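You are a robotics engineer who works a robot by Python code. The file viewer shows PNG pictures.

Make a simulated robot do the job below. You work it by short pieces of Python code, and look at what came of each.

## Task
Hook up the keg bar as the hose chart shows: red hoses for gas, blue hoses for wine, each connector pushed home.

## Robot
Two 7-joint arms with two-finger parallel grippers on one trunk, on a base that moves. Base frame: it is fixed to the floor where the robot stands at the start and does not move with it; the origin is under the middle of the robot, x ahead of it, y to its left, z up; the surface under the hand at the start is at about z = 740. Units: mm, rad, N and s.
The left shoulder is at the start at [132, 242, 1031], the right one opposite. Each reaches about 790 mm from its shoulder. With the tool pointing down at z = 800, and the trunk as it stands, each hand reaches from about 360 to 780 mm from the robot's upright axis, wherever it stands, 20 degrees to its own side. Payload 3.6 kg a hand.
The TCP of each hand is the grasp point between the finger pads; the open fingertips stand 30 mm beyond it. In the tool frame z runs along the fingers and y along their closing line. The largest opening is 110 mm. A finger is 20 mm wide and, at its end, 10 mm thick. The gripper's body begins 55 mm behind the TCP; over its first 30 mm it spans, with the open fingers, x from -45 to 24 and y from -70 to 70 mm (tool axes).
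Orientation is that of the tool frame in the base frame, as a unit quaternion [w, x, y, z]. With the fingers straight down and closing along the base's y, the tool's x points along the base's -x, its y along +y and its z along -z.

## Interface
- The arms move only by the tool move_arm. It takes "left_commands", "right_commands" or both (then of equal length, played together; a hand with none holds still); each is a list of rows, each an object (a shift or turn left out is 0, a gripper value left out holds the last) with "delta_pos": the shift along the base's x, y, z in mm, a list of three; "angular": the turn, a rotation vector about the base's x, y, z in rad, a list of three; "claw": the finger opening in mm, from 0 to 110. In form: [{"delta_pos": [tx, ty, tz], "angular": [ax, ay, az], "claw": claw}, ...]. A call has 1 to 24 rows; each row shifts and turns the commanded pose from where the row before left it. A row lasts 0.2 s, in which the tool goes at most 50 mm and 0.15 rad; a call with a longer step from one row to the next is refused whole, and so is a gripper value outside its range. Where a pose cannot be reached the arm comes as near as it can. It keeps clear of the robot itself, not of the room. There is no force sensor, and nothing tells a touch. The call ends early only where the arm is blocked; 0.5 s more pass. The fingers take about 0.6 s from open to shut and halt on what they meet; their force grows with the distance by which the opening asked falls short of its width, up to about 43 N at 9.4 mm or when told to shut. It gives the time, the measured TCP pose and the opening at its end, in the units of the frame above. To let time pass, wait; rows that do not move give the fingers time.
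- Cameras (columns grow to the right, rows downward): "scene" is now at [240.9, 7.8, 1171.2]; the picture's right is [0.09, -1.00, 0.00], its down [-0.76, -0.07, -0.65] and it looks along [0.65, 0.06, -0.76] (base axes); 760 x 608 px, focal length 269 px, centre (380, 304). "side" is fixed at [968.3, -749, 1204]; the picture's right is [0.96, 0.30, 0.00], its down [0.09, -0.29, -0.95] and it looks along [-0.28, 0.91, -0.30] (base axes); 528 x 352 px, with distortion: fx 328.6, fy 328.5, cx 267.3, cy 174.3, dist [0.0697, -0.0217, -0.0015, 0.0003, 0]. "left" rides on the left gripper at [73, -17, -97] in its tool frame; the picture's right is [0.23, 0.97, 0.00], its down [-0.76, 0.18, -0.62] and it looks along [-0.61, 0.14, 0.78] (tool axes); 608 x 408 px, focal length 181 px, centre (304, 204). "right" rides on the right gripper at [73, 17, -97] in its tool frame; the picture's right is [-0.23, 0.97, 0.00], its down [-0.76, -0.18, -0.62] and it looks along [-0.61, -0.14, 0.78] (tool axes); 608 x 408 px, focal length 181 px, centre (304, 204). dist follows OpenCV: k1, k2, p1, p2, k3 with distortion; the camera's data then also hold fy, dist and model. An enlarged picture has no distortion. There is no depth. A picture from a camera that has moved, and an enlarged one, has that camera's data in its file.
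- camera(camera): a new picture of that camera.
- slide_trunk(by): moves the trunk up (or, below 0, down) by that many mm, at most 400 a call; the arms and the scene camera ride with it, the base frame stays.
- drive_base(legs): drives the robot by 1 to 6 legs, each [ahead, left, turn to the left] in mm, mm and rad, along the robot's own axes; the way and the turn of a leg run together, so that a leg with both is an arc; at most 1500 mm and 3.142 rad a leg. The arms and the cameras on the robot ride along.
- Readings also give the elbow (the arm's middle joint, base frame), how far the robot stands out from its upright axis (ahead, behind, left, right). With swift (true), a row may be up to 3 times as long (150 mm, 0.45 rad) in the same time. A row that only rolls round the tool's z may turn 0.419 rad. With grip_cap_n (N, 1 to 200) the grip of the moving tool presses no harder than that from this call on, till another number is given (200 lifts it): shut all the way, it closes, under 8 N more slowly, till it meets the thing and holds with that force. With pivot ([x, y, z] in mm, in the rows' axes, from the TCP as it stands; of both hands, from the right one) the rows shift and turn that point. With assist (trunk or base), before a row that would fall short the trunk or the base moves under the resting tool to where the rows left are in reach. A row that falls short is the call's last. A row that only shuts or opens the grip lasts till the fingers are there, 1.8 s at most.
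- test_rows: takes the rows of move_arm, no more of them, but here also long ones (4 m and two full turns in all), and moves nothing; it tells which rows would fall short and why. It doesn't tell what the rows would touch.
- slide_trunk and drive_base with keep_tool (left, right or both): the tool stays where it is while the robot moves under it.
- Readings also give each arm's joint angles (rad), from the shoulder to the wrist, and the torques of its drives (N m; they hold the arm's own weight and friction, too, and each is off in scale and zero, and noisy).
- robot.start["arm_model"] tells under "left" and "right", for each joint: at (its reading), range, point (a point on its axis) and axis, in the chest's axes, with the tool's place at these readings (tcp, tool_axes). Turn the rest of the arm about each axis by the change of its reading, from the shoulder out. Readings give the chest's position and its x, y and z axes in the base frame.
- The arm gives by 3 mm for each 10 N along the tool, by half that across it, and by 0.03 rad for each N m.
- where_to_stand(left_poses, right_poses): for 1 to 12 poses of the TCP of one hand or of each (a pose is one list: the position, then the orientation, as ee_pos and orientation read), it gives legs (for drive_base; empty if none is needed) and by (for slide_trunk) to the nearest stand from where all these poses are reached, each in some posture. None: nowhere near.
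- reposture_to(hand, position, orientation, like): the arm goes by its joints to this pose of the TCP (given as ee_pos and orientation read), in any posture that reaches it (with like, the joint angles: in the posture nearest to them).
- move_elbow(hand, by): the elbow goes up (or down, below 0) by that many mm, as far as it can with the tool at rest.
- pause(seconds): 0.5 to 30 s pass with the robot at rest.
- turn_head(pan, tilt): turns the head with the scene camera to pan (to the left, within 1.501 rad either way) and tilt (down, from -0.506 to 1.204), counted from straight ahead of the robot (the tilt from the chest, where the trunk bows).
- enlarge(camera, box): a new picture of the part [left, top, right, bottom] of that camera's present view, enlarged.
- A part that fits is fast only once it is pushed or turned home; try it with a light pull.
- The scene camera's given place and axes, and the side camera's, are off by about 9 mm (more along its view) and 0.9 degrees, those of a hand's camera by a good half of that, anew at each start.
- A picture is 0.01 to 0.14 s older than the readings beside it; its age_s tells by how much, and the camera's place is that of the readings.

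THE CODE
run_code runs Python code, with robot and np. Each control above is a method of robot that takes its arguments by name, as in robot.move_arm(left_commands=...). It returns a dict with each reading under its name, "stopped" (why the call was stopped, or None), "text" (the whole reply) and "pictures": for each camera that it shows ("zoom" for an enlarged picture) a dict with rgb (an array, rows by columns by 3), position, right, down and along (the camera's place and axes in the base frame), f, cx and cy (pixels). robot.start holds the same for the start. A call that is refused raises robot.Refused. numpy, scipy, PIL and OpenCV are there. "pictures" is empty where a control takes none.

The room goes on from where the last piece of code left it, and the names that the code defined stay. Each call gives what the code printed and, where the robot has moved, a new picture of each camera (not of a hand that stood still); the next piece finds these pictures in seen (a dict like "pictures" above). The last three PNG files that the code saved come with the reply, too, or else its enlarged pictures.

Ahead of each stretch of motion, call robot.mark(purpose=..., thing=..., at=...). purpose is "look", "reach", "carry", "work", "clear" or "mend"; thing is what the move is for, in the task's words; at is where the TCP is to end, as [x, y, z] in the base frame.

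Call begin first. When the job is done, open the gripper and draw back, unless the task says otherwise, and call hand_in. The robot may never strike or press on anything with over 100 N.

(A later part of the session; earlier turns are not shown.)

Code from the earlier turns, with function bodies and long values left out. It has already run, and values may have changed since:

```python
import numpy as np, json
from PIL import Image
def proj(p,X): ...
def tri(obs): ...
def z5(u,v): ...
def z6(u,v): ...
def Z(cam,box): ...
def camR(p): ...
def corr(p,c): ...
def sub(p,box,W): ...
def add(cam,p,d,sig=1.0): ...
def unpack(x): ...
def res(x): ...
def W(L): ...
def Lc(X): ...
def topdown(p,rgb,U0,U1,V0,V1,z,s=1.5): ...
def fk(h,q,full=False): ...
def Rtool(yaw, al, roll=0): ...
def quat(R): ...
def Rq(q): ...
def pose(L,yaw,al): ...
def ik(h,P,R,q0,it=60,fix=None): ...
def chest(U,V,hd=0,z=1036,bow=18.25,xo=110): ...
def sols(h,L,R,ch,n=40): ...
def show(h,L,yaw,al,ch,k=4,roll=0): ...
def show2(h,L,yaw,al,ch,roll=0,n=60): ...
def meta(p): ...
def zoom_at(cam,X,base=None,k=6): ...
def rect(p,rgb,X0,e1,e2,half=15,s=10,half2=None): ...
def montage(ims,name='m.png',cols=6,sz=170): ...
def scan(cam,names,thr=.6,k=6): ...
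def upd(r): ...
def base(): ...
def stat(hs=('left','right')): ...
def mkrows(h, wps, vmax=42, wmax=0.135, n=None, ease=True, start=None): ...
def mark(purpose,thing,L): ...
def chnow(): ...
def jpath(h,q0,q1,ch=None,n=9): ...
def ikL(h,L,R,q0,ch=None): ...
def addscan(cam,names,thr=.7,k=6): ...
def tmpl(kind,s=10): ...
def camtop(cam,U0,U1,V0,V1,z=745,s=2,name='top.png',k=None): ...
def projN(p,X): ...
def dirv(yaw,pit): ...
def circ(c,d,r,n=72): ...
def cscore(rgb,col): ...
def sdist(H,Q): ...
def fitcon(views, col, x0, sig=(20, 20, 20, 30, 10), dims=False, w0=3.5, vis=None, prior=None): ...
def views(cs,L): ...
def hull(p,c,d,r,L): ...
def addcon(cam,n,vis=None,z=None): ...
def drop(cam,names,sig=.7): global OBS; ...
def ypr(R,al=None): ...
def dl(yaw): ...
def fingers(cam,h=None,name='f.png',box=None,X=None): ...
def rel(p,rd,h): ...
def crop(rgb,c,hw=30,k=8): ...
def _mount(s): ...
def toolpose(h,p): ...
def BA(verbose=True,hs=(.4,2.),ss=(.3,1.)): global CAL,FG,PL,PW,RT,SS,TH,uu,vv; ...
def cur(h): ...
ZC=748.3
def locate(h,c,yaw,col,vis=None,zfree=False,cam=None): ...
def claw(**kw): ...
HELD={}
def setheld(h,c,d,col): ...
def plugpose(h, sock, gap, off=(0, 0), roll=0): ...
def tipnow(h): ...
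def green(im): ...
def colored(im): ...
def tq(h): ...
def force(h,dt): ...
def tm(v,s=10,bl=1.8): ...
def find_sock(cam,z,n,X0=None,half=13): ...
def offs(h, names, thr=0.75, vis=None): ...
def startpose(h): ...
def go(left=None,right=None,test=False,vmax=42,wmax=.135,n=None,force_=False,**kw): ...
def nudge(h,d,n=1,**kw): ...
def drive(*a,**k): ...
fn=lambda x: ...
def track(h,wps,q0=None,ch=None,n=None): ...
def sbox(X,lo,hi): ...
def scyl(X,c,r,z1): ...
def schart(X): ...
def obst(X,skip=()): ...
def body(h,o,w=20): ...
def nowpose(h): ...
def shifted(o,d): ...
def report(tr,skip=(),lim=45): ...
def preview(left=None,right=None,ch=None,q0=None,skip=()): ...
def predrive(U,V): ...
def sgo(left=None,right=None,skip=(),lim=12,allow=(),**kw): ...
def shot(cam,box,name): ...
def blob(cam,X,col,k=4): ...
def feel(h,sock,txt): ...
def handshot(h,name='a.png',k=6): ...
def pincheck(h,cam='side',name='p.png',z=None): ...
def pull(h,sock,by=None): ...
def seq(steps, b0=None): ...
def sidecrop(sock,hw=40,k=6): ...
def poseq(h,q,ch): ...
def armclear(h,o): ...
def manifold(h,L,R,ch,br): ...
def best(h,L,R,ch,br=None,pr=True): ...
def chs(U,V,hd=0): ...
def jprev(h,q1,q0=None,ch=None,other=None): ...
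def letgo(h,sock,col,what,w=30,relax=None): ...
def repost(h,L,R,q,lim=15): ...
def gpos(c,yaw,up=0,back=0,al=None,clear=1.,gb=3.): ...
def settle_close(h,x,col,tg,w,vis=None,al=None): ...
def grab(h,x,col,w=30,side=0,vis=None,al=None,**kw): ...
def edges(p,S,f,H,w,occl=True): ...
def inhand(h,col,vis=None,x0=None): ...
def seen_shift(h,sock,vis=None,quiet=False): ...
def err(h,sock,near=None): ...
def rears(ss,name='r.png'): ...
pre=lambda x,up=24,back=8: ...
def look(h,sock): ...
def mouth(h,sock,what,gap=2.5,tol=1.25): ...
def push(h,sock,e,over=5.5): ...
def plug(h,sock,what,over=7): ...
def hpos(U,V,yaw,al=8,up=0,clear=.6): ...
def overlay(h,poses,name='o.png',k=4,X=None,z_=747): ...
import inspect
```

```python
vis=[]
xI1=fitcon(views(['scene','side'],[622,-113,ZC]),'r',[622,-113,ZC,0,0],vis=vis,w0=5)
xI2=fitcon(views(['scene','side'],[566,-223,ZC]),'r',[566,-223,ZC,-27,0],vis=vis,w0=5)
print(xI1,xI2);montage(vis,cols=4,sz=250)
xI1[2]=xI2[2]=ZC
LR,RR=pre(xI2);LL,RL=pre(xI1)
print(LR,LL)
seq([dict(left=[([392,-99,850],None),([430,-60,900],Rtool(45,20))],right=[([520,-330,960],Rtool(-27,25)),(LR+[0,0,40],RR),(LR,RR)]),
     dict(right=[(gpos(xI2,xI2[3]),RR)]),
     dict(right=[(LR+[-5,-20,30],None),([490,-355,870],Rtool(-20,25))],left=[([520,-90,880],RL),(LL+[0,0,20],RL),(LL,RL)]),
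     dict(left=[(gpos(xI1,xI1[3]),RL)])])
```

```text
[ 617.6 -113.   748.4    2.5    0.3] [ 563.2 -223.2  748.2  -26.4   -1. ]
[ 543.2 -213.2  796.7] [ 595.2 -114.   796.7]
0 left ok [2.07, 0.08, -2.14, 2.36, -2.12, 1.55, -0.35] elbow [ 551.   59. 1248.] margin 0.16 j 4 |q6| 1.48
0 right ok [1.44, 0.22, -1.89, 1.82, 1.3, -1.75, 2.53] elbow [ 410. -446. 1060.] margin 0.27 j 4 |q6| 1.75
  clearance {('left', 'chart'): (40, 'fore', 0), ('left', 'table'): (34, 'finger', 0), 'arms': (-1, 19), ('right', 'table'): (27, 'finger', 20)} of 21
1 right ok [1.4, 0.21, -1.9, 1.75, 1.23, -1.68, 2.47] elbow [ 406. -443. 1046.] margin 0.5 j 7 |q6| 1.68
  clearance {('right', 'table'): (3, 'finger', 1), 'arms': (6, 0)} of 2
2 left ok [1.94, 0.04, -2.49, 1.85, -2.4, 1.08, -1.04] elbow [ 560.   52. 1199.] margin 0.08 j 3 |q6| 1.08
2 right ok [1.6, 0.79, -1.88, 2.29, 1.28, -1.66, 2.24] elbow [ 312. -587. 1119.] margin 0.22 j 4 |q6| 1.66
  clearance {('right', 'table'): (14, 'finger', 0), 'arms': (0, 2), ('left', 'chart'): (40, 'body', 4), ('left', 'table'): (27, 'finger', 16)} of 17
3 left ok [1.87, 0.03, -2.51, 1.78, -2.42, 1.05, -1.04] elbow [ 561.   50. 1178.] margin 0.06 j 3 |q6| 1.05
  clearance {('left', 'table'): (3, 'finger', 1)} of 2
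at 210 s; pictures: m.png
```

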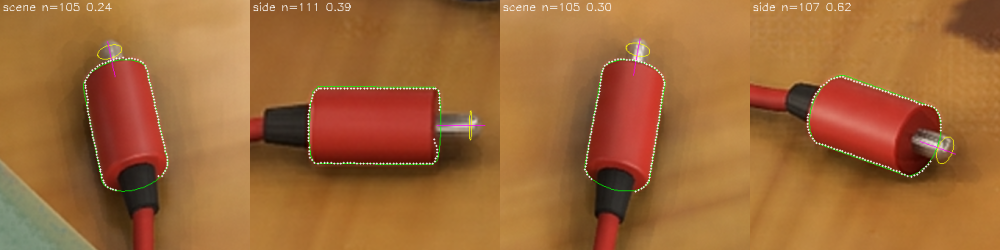

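```python
for wp in ([600,-55,880],[620,-55,930],[600,-45,960]):
    print('---',wp)
    seq([dict(left=[([395,-99,850],None),([480,-80,900],Rtool(45,20)),(wp,Rtool(15,25))],right=[([530,-380,1000],Rtool(-27,25)),([530,-300,900],Rtool(-27,25)),(LR+[0,-10,30],RR),(LR,RR)]),
     dict(right=[(gpos(xI2,xI2[3]),RR)]),
     dict(right=[(LR+[-5,-20,20],None),([500,-340,860],Rtool(-20,25))]),dict(left=[(LL+[0,0,20],RL),(LL,RL)])])
```

```text
--- [600, -55, 880]
0 left ok [2.15, 0.25, -2.42, 2.08, -2.28, 1.22, -1.06] elbow [ 556.  120. 1263.] margin 0.14 j 3 |q6| 1.22
0 right ok [1.43, 0.22, -1.88, 1.82, 1.3, -1.76, 2.53] elbow [ 409. -446. 1057.] margin 0.3 j 4 |q6| 1.76
  clearance {('left', 'chart'): (43, 'body', 15), ('left', 'table'): (41, 'finger', 0), 'arms': (-5, 15), ('right', 'table'): (27, 'finger', 20)} of 21
1 right ok [1.38, 0.22, -1.89, 1.75, 1.23, -1.69, 2.47] elbow [ 405. -443. 1043.] margin 0.51 j 7 |q6| 1.69
  clearance {('right', 'table'): (3, 'finger', 1), 'arms': (5, 0)} of 2
2 right ok [1.57, 0.73, -1.87, 2.24, 1.27, -1.67, 2.26] elbow [ 327. -574. 1109.] margin 0.28 j 4 |q6| 1.67
  clearance {('right', 'table'): (20, 'finger', 0), 'arms': (14, 0)} of 9
3 left ok [1.91, 0.07, -2.45, 1.85, -2.43, 1.12, -1.08] elbow [ 563.   61. 1192.] margin 0.11 j 3 |q6| 1.12
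  clearance {('left', 'table'): (27, 'finger', 5)} of 6
--- [620, -55, 930]
0 left ok [2.26, 0.32, -2.37, 2.07, -2.15, 1.25, -1.24] elbow [ 545.  143. 1292.] margin 0.2 j 3 |q6| 1.25
0 right ok [1.43, 0.22, -1.88, 1.82, 1.3, -1.76, 2.53] elbow [ 409. -446. 1057.] margin 0.3 j 4 |q6| 1.76
  clearance {('left', 'chart'): (43, 'body', 14), ('left', 'table'): (41, 'finger', 0), 'arms': (-1, 18), ('right', 'table'): (27, 'finger', 20)} of 21
1 right ok [1.38, 0.22, -1.89, 1.75, 1.23, -1.69, 2.47] elbow [ 405. -443. 1043.] margin 0.51 j 7 |q6| 1.69
  clearance {('right', 'table'): (3, 'finger', 1), 'arms': (16, 0)} of 2
2 right ok [1.57, 0.73, -1.87, 2.24, 1.27, -1.67, 2.26] elbow [ 327. -574. 1109.] margin 0.28 j 4 |q6| 1.67
  clearance {('right', 'table'): (20, 'finger', 0), 'arms': (22, 0)} of 9
3 left ok [1.9, 0.09, -2.43, 1.85, -2.44, 1.14, -1.1] elbow [ 564.   65. 1188.] margin 0.13 j 3 |q6| 1.14
  clearance {('left', 'table'): (27, 'finger', 7)} of 8
--- [600, -45, 960]
0 left ok [2.35, 0.37, -2.34, 2.17, -2.11, 1.3, -1.25] elbow [ 533.  160. 1313.] margin 0.23 j 3 |q6| 1.3
0 right ok [1.43, 0.22, -1.88, 1.82, 1.3, -1.76, 2.53] elbow [ 409. -446. 1057.] margin 0.3 j 4 |q6| 1.76
  clearance {('left', 'chart'): (37, 'body', 15), ('left', 'table'): (41, 'finger', 0), 'arms': (4, 13), ('right', 'table'): (27, 'finger', 20)} of 21
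1 right ok [1.38, 0.22, -1.89, 1.75, 1.23, -1.69, 2.47] elbow [ 405. -443. 1043.] margin 0.51 j 7 |q6| 1.69
  clearance {('right', 'table'): (3, 'finger', 1), 'arms': (36, 0)} of 2
2 right ok [1.57, 0.73, -1.87, 2.24, 1.27, -1.67, 2.26] elbow [ 327. -574. 1109.] margin 0.28 j 4 |q6| 1.67
  clearance {('right', 'table'): (20, 'finger', 0), 'arms': (38, 1)} of 9
3 left ok [1.9, 0.09, -2.43, 1.85, -2.44, 1.15, -1.1] elbow [ 565.   66. 1187.] margin 0.14 j 3 |q6| 1.15
  clearance {('left', 'table'): (27, 'finger', 8)} of 9
at 210 s; pictures: none, as the robot has not moved
```

```python
mark('clear','red hose for RIESLING gas',[600,-45,960])
claw(left=26)
mark('reach','red hose for RIESLING gas',LR)
sgo(left=[([395,-99,850],None,26),([480,-80,915],Rtool(45,20),30),([600,-45,965],Rtool(12,25),30)],right=[([535,-400,1000],Rtool(-22,25),30),([535,-340,890],Rtool(-26,25),30)])
vis=[]
xI1=fitcon(views(['scene','side'],xI1[:3]),'r',xI1,vis=vis,w0=5)
xI2=fitcon(views(['scene','side'],xI2[:3]),'r',xI2,vis=vis,w0=5)
print(xI1,xI2);montage(vis,cols=4,sz=250);stat()
camtop('scene',320,800,-520,120,z=745,s=1.3,name='top.png');
```

```text
clearance {('left', 'chart'): (37, 'body', 15), ('left', 'table'): (42, 'finger', 0)} of 21
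[ 617.6 -113.   748.3    2.5    0.2] [ 563.1 -223.8  748.2  -27.    -0.8]
left tcp [598.9 -44.9 964.9] yaw/pitch/roll [12.2 -0.1 -0.3] w 30.2 elbow [ 534.4  171.6 1310.9] q [2.38, 0.41, -2.31, 2.2, -2.11, 1.31, -1.31]
right tcp [ 533.3 -339.3  890.7] yaw/pitch/roll [-25.9  -0.1  -0.2] w 30.7 elbow [ 345.8 -564.4 1110.8] q [1.62, 0.68, -1.75, 2.16, 1.47, -1.79, 2.31]
base [121.8 -75.7 -14.8] chest [ 182.9  -92.9 1155. ] t 214.2 stopped None
at 214 s; pictures: scene, right, left, side, m.png, top.png
```

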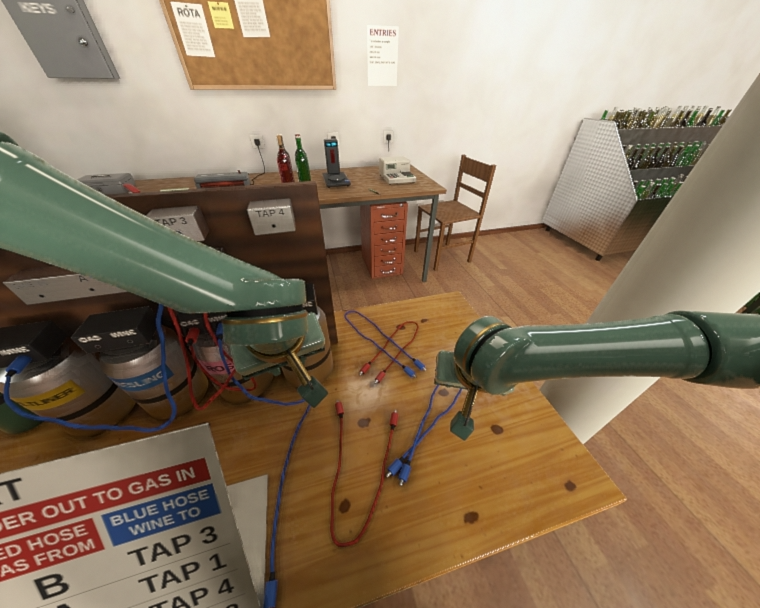

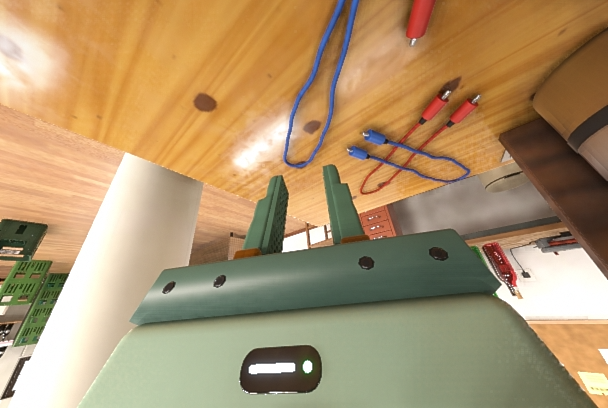

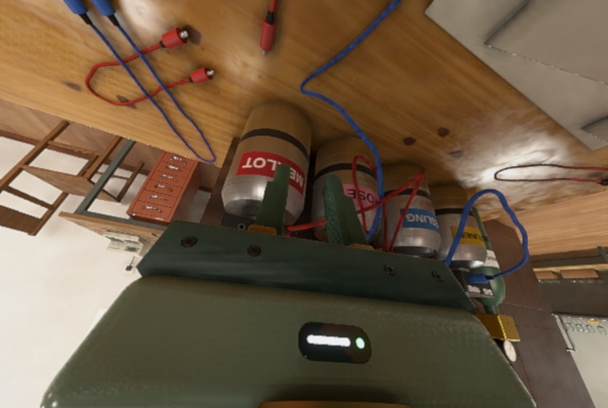

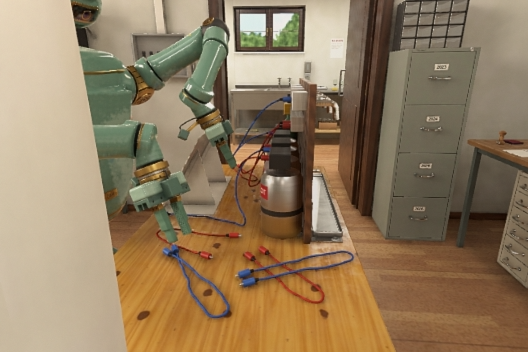

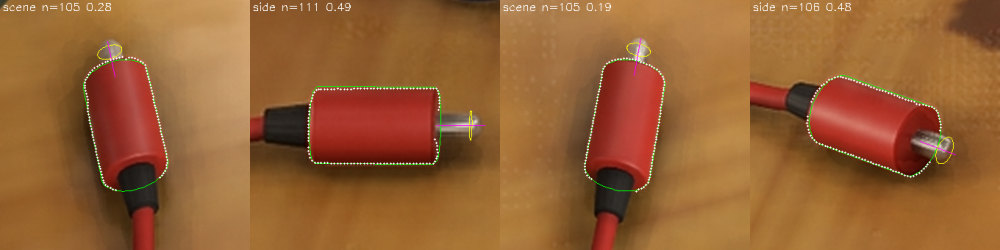

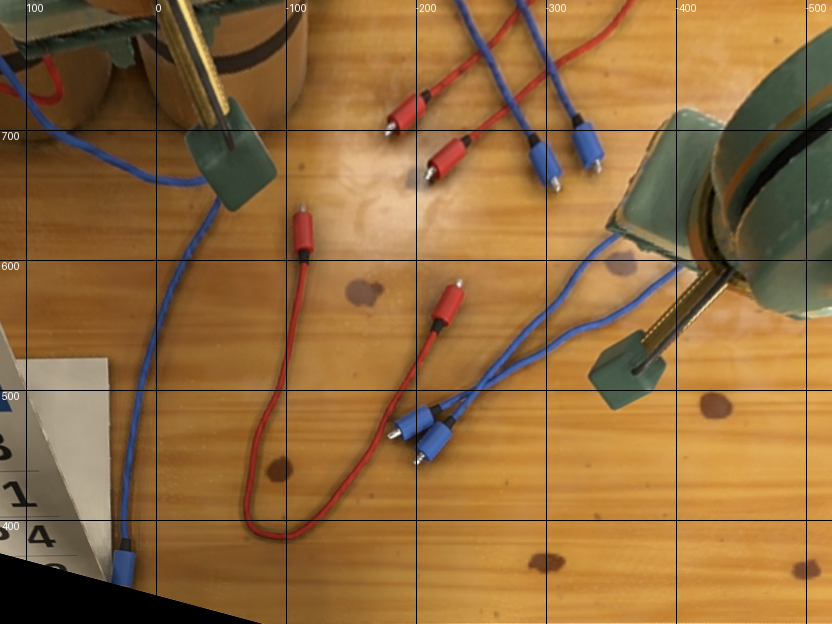

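```python
xI2[2]=ZC;LR,RR=pre(xI2)
mark('reach','red hose for RIESLING gas',gpos(xI2,xI2[3]))
sgo(right=[(LR+[-2,-25,35],RR),(LR,RR)],vmax=36)
vis=[];x=grab('right',xI2,'r',w=30,vis=vis);montage(vis,cols=4,sz=250);stat()
```

```text
clearance {'arms': (37, 8), ('right', 'table'): (27, 'finger', 8)} of 9
seen [ 564.  -223.9  748.3  -27.3    0. ]
clearance {('right', 'table'): (3, 'finger', 1), 'arms': (44, 0)} of 2
landed off: along -0.4 right 0.3 up -0.9
right in hand [-2.06, -0.02, 27.56] tilt 25.0 skew -0.0
width 14.2 expected [-3.5  0.  28.3] front clearance 4.8 axis z 748.4
left tcp [598.9 -44.8 964.9] yaw/pitch/roll [12.2 -0.1 -0.3] w 30.2 elbow [ 534.4  171.6 1310.9] q [2.38, 0.41, -2.31, 2.2, -2.11, 1.31, -1.31]
right tcp [ 550.8 -216.7  772.5] yaw/pitch/roll [-27.6  -0.1   0.1] w 14.2 elbow [ 408.2 -446.5 1030.9] q [1.38, 0.23, -1.85, 1.77, 1.25, -1.75, 2.49]
base [121.8 -75.8 -14.8] chest [ 183.   -92.7 1155. ] t 217.7 stopped None
at 218 s; pictures: scene, right, side, m.png
```

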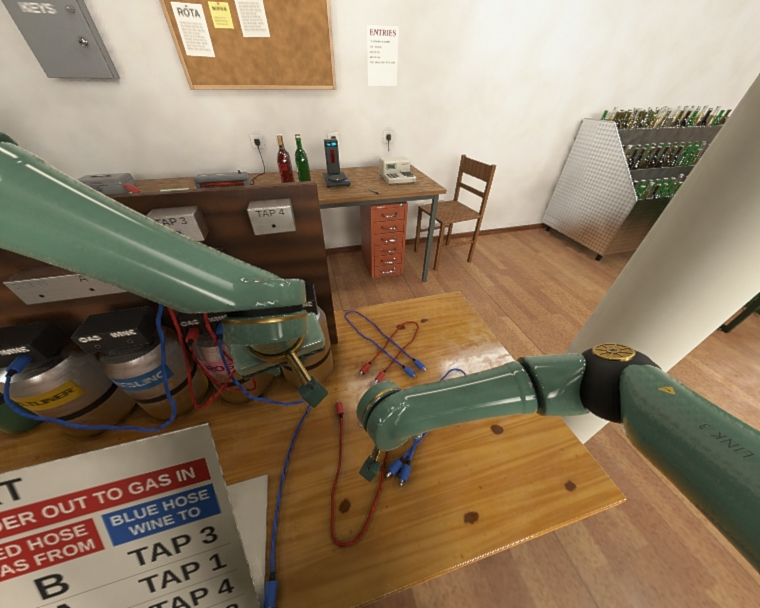

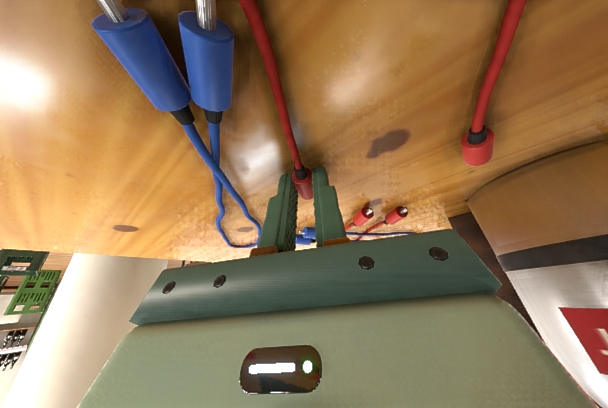

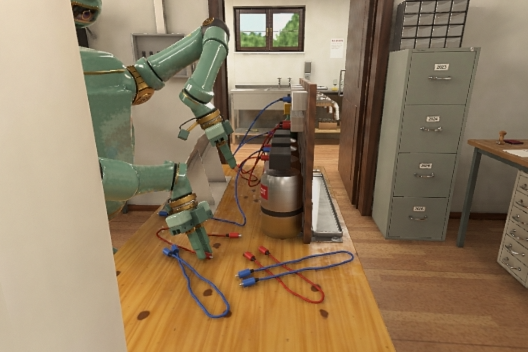

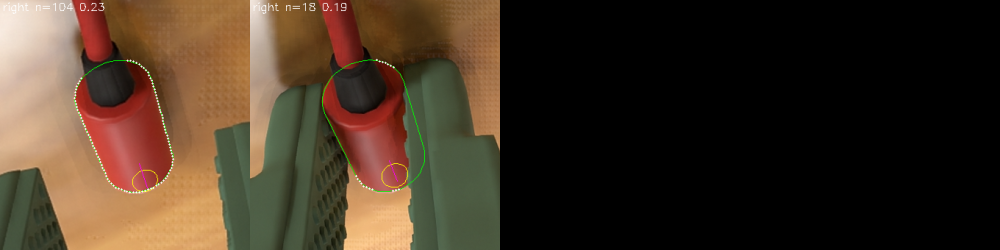

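```python
xI1[2]=ZC;LL,RL=pre(xI1)
seq([dict(right=[([540,-222,830],None),([490,-315,865],Rtool(-25,25))],left=[([598,-75,900],Rtool(5,25))]),dict(left=[(LL+[0,0,20],RL),(LL,RL),(gpos(xI1,xI1[3]),RL)])])
```

```text
0 left ok [2.2, 0.29, -2.35, 2.12, -2.28, 1.24, -1.24] elbow [ 555.  130. 1266.] margin 0.22 j 3 |q6| 1.24
0 right ok [1.56, 0.64, -1.82, 2.28, 1.4, -1.87, 2.5] elbow [ 350. -557. 1095.] margin 0.23 j 4 |q6| 1.8
  clearance {('right', 'table'): (21, 'finger', 0), 'arms': (21, 2)} of 9
1 left ok [1.85, 0.11, -2.42, 1.81, -2.48, 1.15, -1.13] elbow [ 569.   69. 1161.] margin 0.14 j 3 |q6| 1.15
  clearance {'arms': (73, 3), ('left', 'table'): (3, 'finger', 6)} of 7
at 218 s; pictures: none, as the robot has not moved
```

```python
mark('reach','red hose for RIESLING gas',gpos(xI1,xI1[3]))
sgo(right=[([540,-225,830],None),([490,-310,865],Rtool(-25,25))],left=[([598,-60,925],Rtool(5,25))],vmax=30)
vis=[];xI1=fitcon(views(['scene','side'],xI1[:3]),'r',xI1,vis=vis,w0=5);print(xI1);montage(vis,cols=4,sz=250)
camtop('scene',320,800,-520,120,z=745,s=1.3,name='top.png');
```

```text
clearance {('right', 'table'): (21, 'finger', 0), 'arms': (30, 2)} of 9
[ 617.6 -113.   748.3    2.5    0.2]
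at 220 s; pictures: scene, right, left, side, m.png, top.png
```

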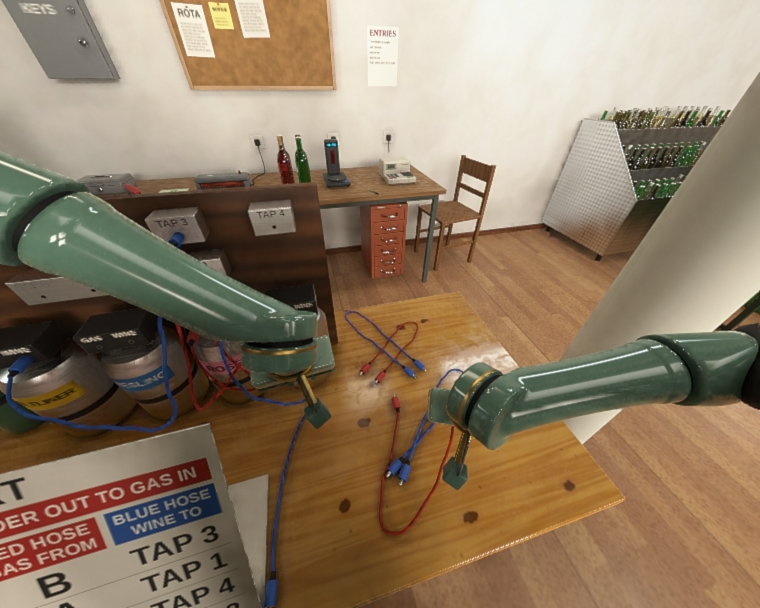

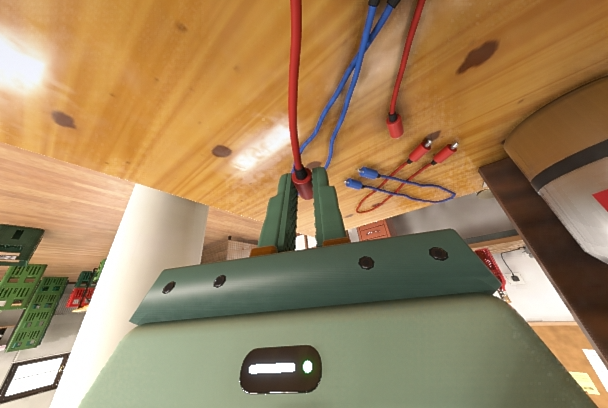

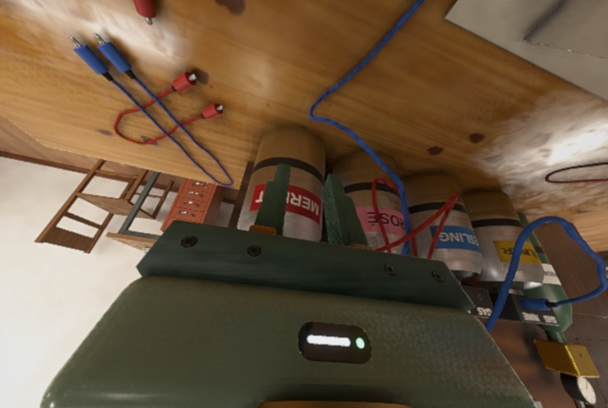

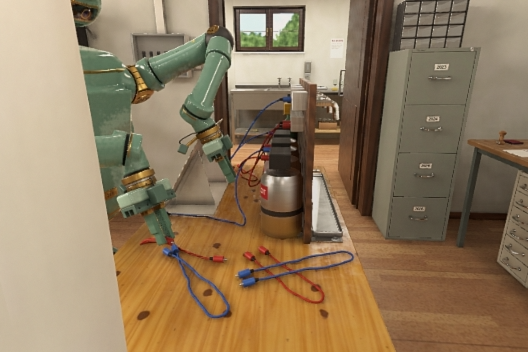

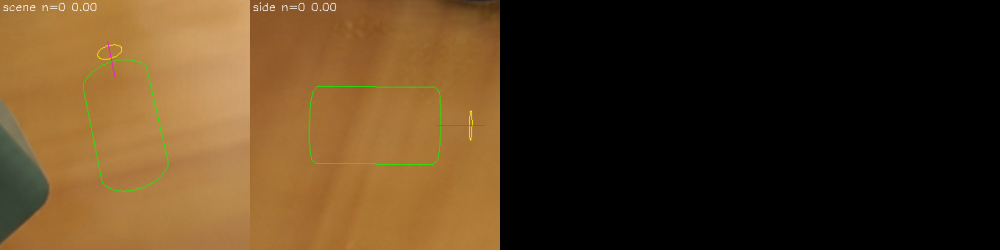

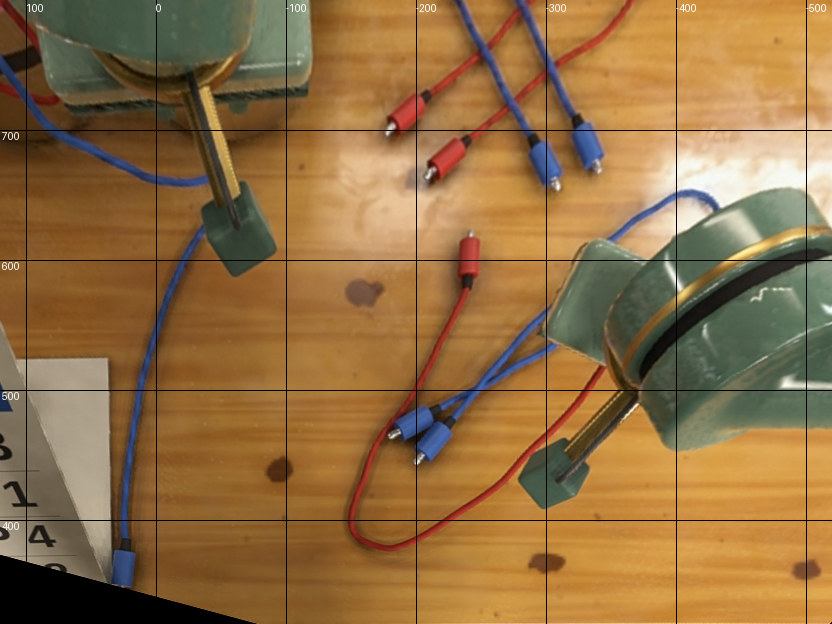

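```python
vis=[];xI1=fitcon(views(['scene','side'],[603,-241,ZC]),'r',[603,-241,ZC,-3,0],vis=vis,w0=5);print(xI1);montage(vis,cols=4,sz=250)
xI1[2]=ZC;LL,RL=pre(xI1)
trL=track('left',[(LL+[0,20,40],RL),(LL,RL),(gpos(xI1,xI1[3]),RL)])
print([o['ok'] for o in trL],trL[-1]['q'].round(2),trL[-1]['el'])
def armd(oL,oR,wl=30,wr=16):
    A=body('left',oL,wl);B=body('right',oR,wr)
    D=np.linalg.norm(A[0][:,None]-B[0][None],axis=2)-A[1][:,None]-B[1][None];i,j=np.unravel_index(D.argmin(),D.shape);return round(D.min()),i,j
H=HELD['right'];P,R=cur('right');cnow=Lc(P+R@H['c']);print(cnow)
for sh in ([0,0,0],[0,-25,0],[-20,-25,0],[-30,-40,-30],[0,-40,-40]):
  for yaw in(-25,0,25):
    out=[]
    for roll in(0,25,45):
        Rr=Rtool(yaw,25,roll);L=cnow+sh-Lc(Rr@H['c']);t=track('right',[(L,Rr)])[-1]
        out.append((roll,t['ok'],min(armd(o,t) for o in trL[-5:]),int(armclear('right',t)[0])))
    print(sh,yaw,out)
```

```text
[ 598.8 -239.9  748.3   -3.5    0.3]
[True, True, True, True, True, True, True, True, True, True, True, True, True] [ 1.8 -0.2 -2.3  1.4 -2.3  1.1 -1.4] [ 532.9  -20.7 1138.3]
[ 503.1 -316.1  838.7]
[0, 0, 0] -25 [(0, True, (-35, np.int64(17), np.int64(74)), 107), (25, True, (4, np.int64(17), np.int64(73)), 158), (45, True, (7, np.int64(78), np.int64(103)), 147)]
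[0, 0, 0] 0 [(0, True, (-26, np.int64(17), np.int64(46)), 119), (25, True, (8, np.int64(78), np.int64(103)), 158), (45, True, (8, np.int64(78), np.int64(103)), 147)]
[0, 0, 0] 25 [(0, True, (-7, np.int64(17), np.int64(46)), 137), (25, True, (14, np.int64(78), np.int64(103)), 134), (45, True, (12, np.int64(78), np.int64(103)), 102)]
[0, -25, 0] -25 [(0, True, (-15, np.int64(17), np.int64(75)), 111), (25, True, (24, np.int64(17), np.int64(100)), 158), (45, True, (26, np.int64(78), np.int64(109)), 147)]
[0, -25, 0] 0 [(0, True, (-4, np.int64(17), np.int64(46)), 132), (25, True, (24, np.int64(78), np.int64(103)), 158), (45, True, (27, np.int64(78), np.int64(103)), 133)]
[0, -25, 0] 25 [(0, True, (12, np.int64(17), np.int64(46)), 150), (25, True, (26, np.int64(78), np.int64(103)), 124), (45, True, (28, np.int64(78), np.int64(103)), 84)]
[-20, -25, 0] -25 [(0, True, (-6, np.int64(17), np.int64(48)), 114), (25, True, (35, np.int64(17), np.int64(73)), 158), (45, True, (39, np.int64(78), np.int64(103)), 147)]
[-20, -25, 0] 0 [(0, True, (2, np.int64(17), np.int64(46)), 138), (25, True, (37, np.int64(78), np.int64(103)), 158), (45, True, (39, np.int64(78), np.int64(103)), 144)]
[-20, -25, 0] 25 [(0, True, (24, np.int64(17), np.int64(46)), 158), (25, True, (41, np.int64(78), np.int64(103)), 135), (45, True, (41, np.int64(78), np.int64(103)), 91)]
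[-30, -40, -30] -25 [(0, True, (-3, np.int64(20), np.int64(100)), 125), (25, True, (36, np.int64(20), np.int64(100)), 128), (45, True, (62, np.int64(20), np.int64(109)), 117)]
[-30, -40, -30] 0 [(0, True, (18, np.int64(20), np.int64(73)), 128), (25, True, (59, np.int64(78), np.int64(46)), 128), (45, True, (63, np.int64(77), np.int64(103)), 117)]
[-30, -40, -30] 25 [(0, True, (30, np.int64(20), np.int64(46)), 128), (25, True, (64, np.int64(20), np.int64(103)), 128), (45, True, (66, np.int64(78), np.int64(103)), 82)]
[0, -40, -40] -25 [(0, True, (4, np.int64(78), np.int64(47)), 118), (25, True, (31, np.int64(78), np.int64(73)), 118), (45, True, (47, np.int64(76), np.int64(109)), 107)]
[0, -40, -40] 0 [(0, True, (5, np.int64(78), np.int64(46)), 118), (25, True, (41, np.int64(78), np.int64(46)), 118), (45, True, (48, np.int64(76), np.int64(103)), 107)]
[0, -40, -40] 25 [(0, True, (29, np.int64(78), np.int64(43)), 118), (25, True, (46, np.int64(78), np.int64(46)), 116), (45, True, (49, np.int64(76), np.int64(103)), 72)]
at 220 s; pictures: m.png
```

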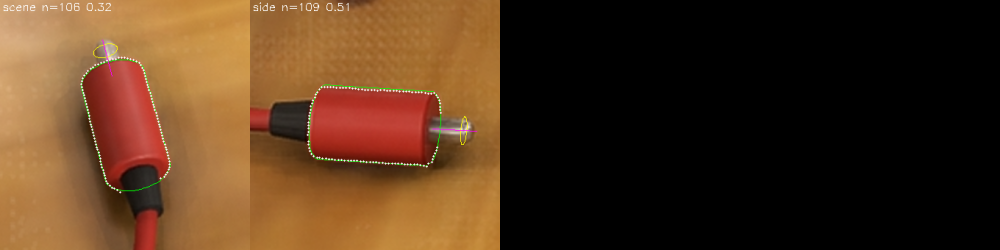

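```python
Rr=Rtool(-5,25,30);Lr=cnow+[-20,-14,-15]-Lc(Rr@H['c'])
mark('reach','red hose for RIESLING gas',gpos(xI1,xI1[3]))
sgo(right=[(Lr,Rr)],left=[([595,-125,880],Rtool(0,25))],vmax=25)
vis=[];camtop('scene',320,800,-520,120,z=745,s=1.3,name='top.png')
xI1=fitcon(views(['side','left'],xI1[:3]),'r',xI1,vis=vis,w0=5);print(xI1);montage(vis,cols=4,sz=250);stat()
```

```text
clearance {} of 9
[ 598.3 -240.5  748.3   -3.5    0.1]
left tcp [ 594.2 -125.6  881. ] yaw/pitch/roll [ 0.1 -0.3 -0.2] w 30.2 elbow [ 553.9   87.4 1248. ] q [2.11, 0.16, -2.3, 1.98, -2.27, 1.21, -1.28]
right tcp [ 468.4 -341.1  845.7] yaw/pitch/roll [-4.8 -0.3 30. ] w 14.2 elbow [ 206.3 -629.  1089.6] q [1.34, 1.15, -1.74, 2.28, 1.04, -0.75, 1.5]
base [121.8 -75.7 -14.8] chest [ 181.8  -92.1 1157.7] t 221.8 stopped None
at 222 s; pictures: scene, right, left, side, top.png, m.png
```

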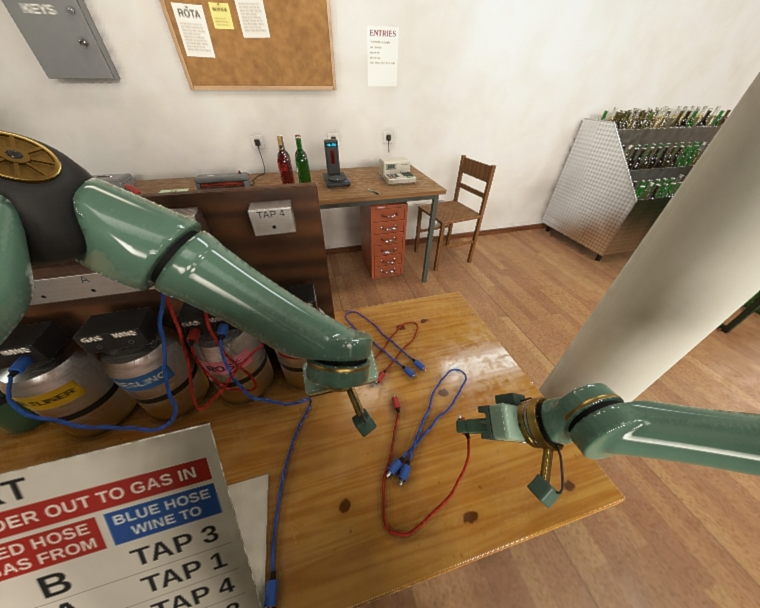

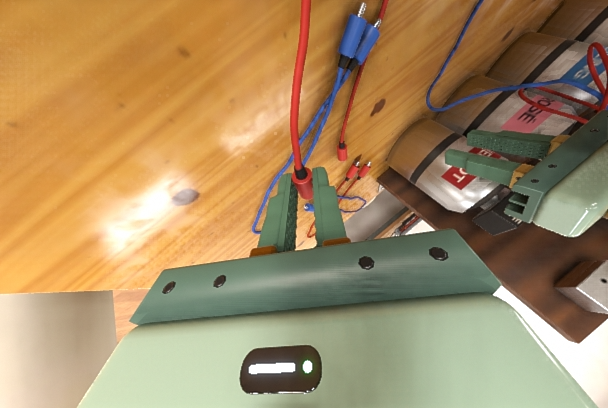

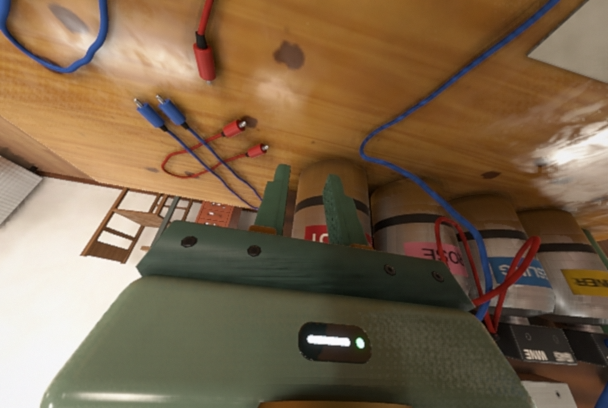

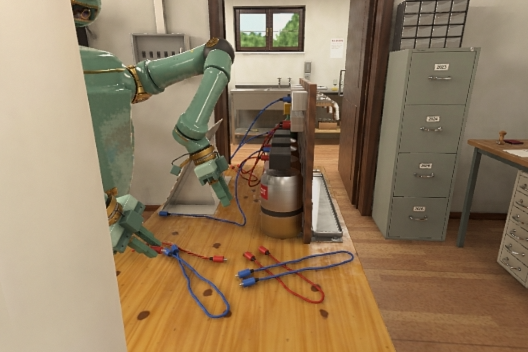

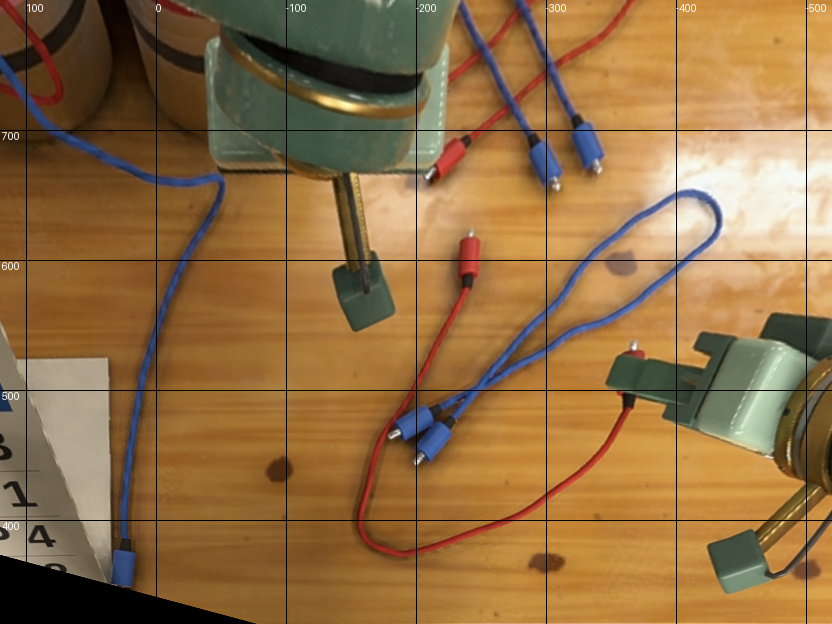

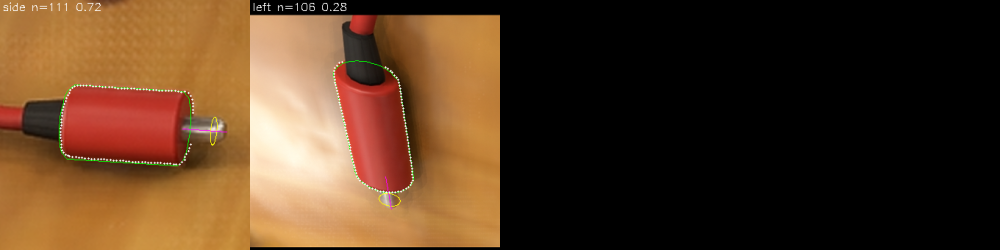

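```python
xI1[2]=ZC;LL,RL=pre(xI1)
sgo(left=[(LL+[3,25,28],RL),(LL,RL)],vmax=32)
vis=[];x=grab('left',xI1,'r',w=30,vis=vis);montage(vis,cols=4,sz=250);stat()
```

```text
clearance {'arms': (39, 7), ('left', 'table'): (27, 'finger', 7)} of 8
seen [ 597.9 -240.1  748.3   -3.    -0. ]
clearance {('left', 'table'): (3, 'finger', 1), 'arms': (33, 1)} of 2
landed off: along 1.5 right 1.5 up 0.1
left in hand [-2.73, -0.03, 28.25] tilt 25.0 skew -0.1
width 14.0 expected [-1.3  0.  26.8] front clearance 5.7 axis z 747.6
left tcp [ 585.3 -241.6  772.1] yaw/pitch/roll [-3.2 -0.   0. ] w 14.0 elbow [ 537.7  -12.7 1124.5] q [1.72, -0.17, -2.27, 1.44, -2.33, 1.22, -1.39]
right tcp [ 469.  -343.6  845.9] yaw/pitch/roll [-4.9 -0.1 29.8] w 14.2 elbow [ 204.7 -630.3 1087.4] q [1.34, 1.15, -1.74, 2.28, 1.04, -0.75, 1.5]
base [121.8 -75.8 -14.8] chest [ 183.2  -93.1 1157.4] t 225.0 stopped None
at 225 s; pictures: scene, left, side, m.png
```

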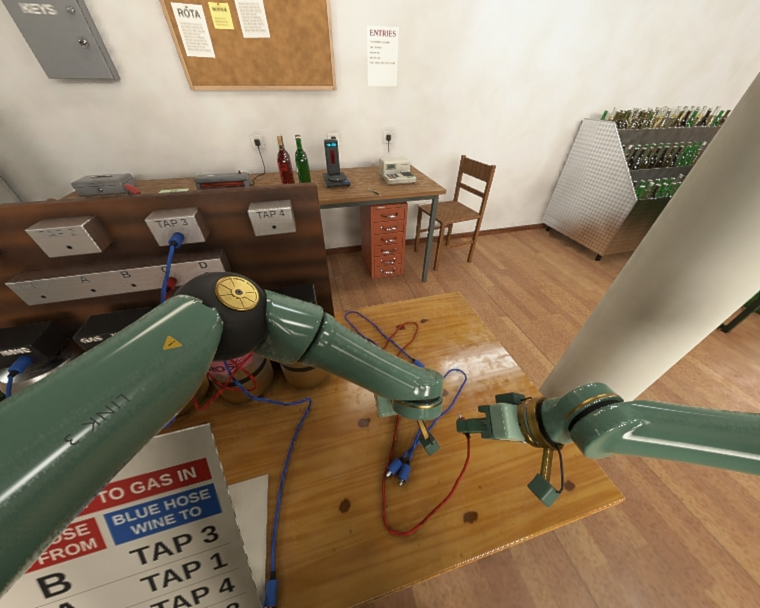

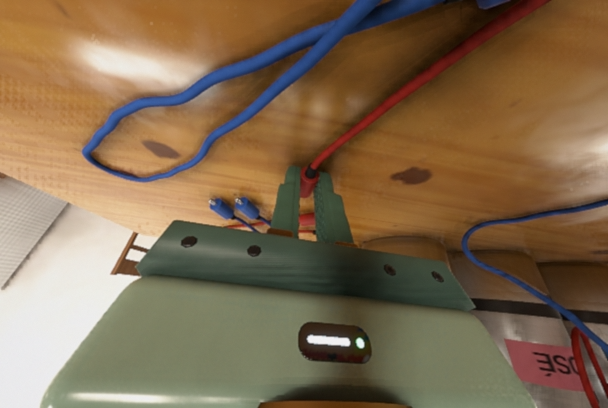

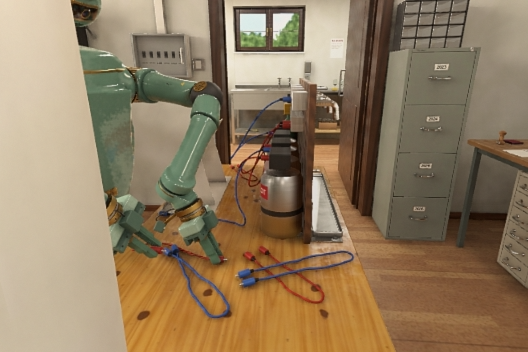

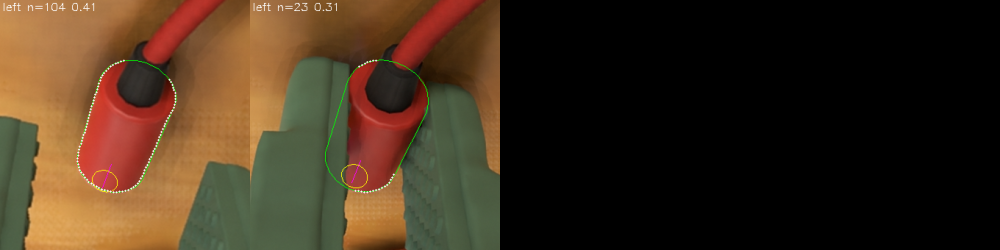

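```python
def relpose(ahead,lat,z,b=None):
    b=base() if b is None else np.array(b,float);return np.r_[b[:2],z]+dl(b[2])*ahead+dl(b[2]+90)*lat
B2=(105,300,0)
for h,s in(('right','RieG'),('left','A'),('left','RieG'),('right','A')):
    L,R=plugpose(h,s,14);print(s,L,end=' ');best(h,L,R,chs(*B2))
Lk,Rk=plugpose('right','RieG',14);La,Ra=plugpose('left','A',14)
liftL=[([592,-215,830],None),([590,-160,1000],Rtool(-10,25)),(relpose(480,130,1265),Rtool(-15,25))]
liftR=[([480,-348,905],Rtool(-5,25,25)),([520,-335,1050],Rtool(-12,25,10)),(relpose(480,-55,1265),Rtool(-15,25))]
print(liftL[-1][0],liftR[-1][0])
seq([dict(left=liftL,right=liftR),('drive',)+B2,
  dict(left=[([690,440,1240],Rtool(0,25)),([680,452,1080],Rtool(0,25))],right=[([690,255,1240],Rk),(Lk+[5,0,70],Rk),(Lk,Rk)],skip=('RieG',)),
  dict(right=[(plugpose('right','RieG',-10)[0],Rk)],skip=('RieG',)),
  dict(right=[(Lk+[0,0,48],None),([660,150,1150],None),([650,70,1180],None)],skip=('RieG',)),
  dict(left=[(La+[-10,60,10],Ra),(La,Ra),(plugpose('left','A',-10)[0],Ra)],skip=('A',))])
```

```text
RieG [666.8 268.8 983.5] right [1.9, 0.29, -1.75, 1.65, 1.75, -1.6, 1.9] clear 36 chart margin 0.69 elbow [ 494.   -3. 1193.]
A [ 726.1  259.9 1060.6] left [1.93, -0.02, -1.59, 1.1, -2.33, 1.74, -2.55] clear 61 tap margin 0.38 elbow [ 495.  506. 1209.]
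RieG [665.9 268.8 983.8] left [1.88, 0.1, -1.72, 1.49, -2.36, 1.64, -2.19] clear 36 chart margin 0.50 elbow [ 500.  543. 1188.]
A [ 727.   259.9 1060.3] right [2.02, 0.22, -1.72, 1.34, 1.94, -1.62, 1.62] clear 60 tap margin 0.63 elbow [ 489.   17. 1231.]
[ 619.   -72.7 1265. ] [ 571.8 -251.6 1265. ]
0 left ok [2.77, 0.51, -1.97, 1.71, -1.6, 1.72, -2.61] elbow [ 450.  219. 1392.] margin 0.2 j 1 |q6| 1.23
0 right ok [2.51, 0.33, -1.62, 1.58, 2.54, -2.0, 1.91] elbow [ 334. -460. 1363.] margin 0.13 j 4 |q6| 0.82
  clearance {('left', 'table'): (21, 'finger', 0), 'arms': (40, 0)} of 27
1 drive clearance {'arms': (45, 0)} of 20
2 left ok [2.37, 0.53, -2.1, 1.74, -1.84, 1.32, -2.37] elbow [ 426.  677. 1307.] margin 0.22 j 1 |q6| 1.32
2 right ok [1.91, 0.28, -1.77, 1.64, 1.75, -1.58, 1.89] elbow [ 492.   -2. 1199.] margin 0.36 j 5 |q6| 1.58
  clearance {'arms': (42, 10), ('right', 'keg'): (28, 'finger', 16), ('right', 'chart'): (36, 'cam', 18)} of 19
3 right ok [1.89, 0.25, -1.76, 1.53, 1.75, -1.56, 1.8] elbow [ 494.    6. 1192.] margin 0.66 j 2 |q6| 1.56
  clearance {('right', 'keg'): (7, 'finger', 1), 'arms': (64, 0)} of 2
4 right ok [2.27, 0.8, -1.63, 1.75, 2.24, -1.9, 1.55] elbow [ 395. -146. 1271.] margin 0.62 j 5 |q6| 1.59
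  clearance {('right', 'keg'): (15, 'finger', 0), 'arms': (46, 1)} of 16
5 left ok [2.13, -0.13, -2.02, 0.93, -1.74, 1.4, -2.52] elbow [ 477.  475. 1256.] margin 0.27 j 2 |q6| 1.32
  clearance {('left', 'man'): (7, 'finger', 11), ('left', 'keg'): (36, 'finger', 11), ('left', 'tap'): (12, 'body', 11), 'arms': (79, 10), ('left', 'panel'): (41, 'finger', 11)} of 12
at 225 s; pictures: none, as the robot has not moved
```

```python
mark('carry','red hose for RIESLING gas',Lk)
sgo(left=liftL[:2],right=liftR[:2],vmax=36)
shot('side',[60,60,330,330],'s.png');stat()
```

```text
clearance {('left', 'table'): (20, 'finger', 0), 'arms': (40, 0)} of 13
left tcp [ 589.7 -159.4  999.4] yaw/pitch/roll [-9.9 -0.2 -0.1] w 14.0 elbow [ 538.6  113.6 1299.2] q [2.28, 0.24, -2.06, 1.99, -2.05, 1.34, -1.69]
right tcp [ 519.3 -335.5 1049. ] yaw/pitch/roll [-11.8  -0.1  10.2] w 14.2 elbow [ 286.7 -599.6 1219.1] q [2.04, 0.87, -1.66, 2.29, 1.86, -1.55, 1.91]
base [121.8 -75.8 -14.8] chest [ 181.5  -92.6 1158. ] t 227.1 stopped None
at 228 s; pictures: scene, right, left, side, s.png
```

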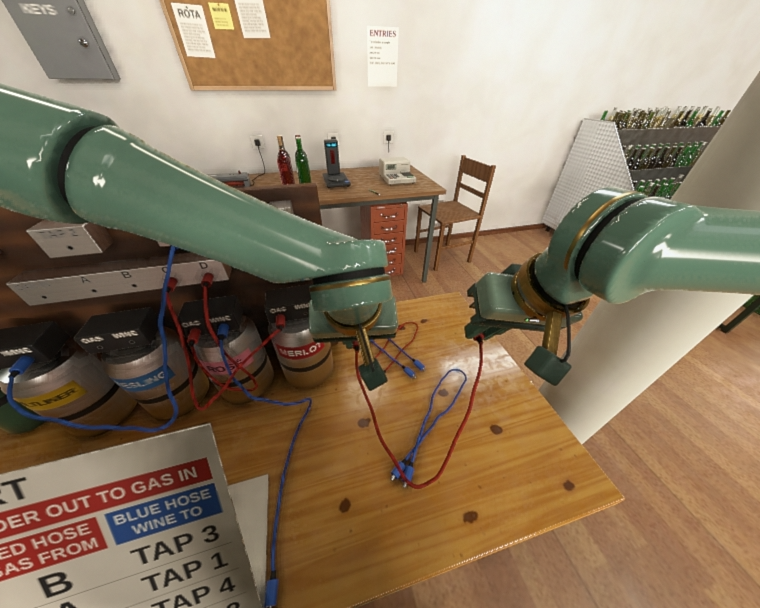

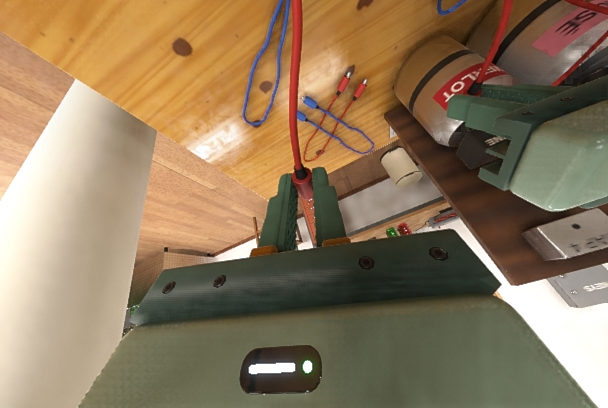

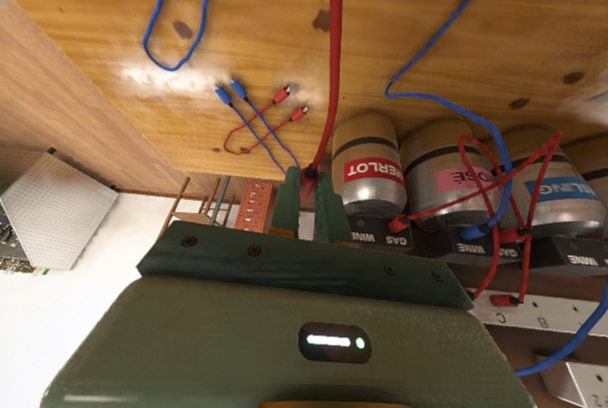

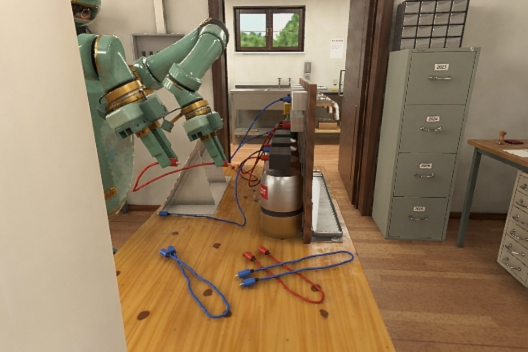

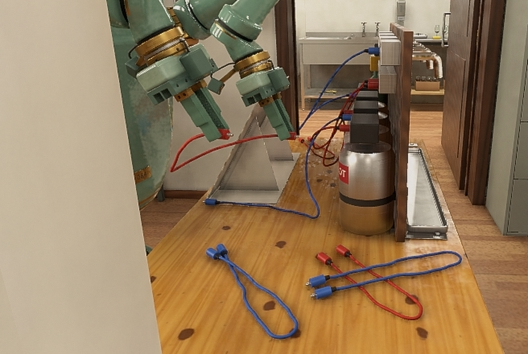

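```python
sgo(left=[(relpose(480,130,1225),Rtool(-15,25))],right=[(relpose(480,-55,1225),Rtool(-15,25))])
B2=(100,290,0)
seq([('drive',)+B2])
drive(*B2);stat()
shot('side',[100,0,330,260],'s.png');
```

```text
clearance {'arms': (45, 12)} of 13
0 drive clearance {'arms': (47, 19)} of 20
left tcp [ 583.1  412.5 1224.2] yaw/pitch/roll [-0.7  0.3  0.2] w 14.0 elbow [ 360.   663.5 1378.9] q [2.7, 0.55, -1.96, 1.83, -1.66, 1.64, -2.48]
right tcp [ 583.   225.4 1224.3] yaw/pitch/roll [-0.7  0.1  0.2] w 14.2 elbow [ 409.8  -46.  1352.8] q [2.46, 0.37, -1.65, 1.7, 2.43, -1.89, 1.93]
base [104.9 283.5  -0.6] chest [ 164.6  284.5 1158.4] t 233.3 stopped None
at 233 s; pictures: scene, right, left, side, s.png
```

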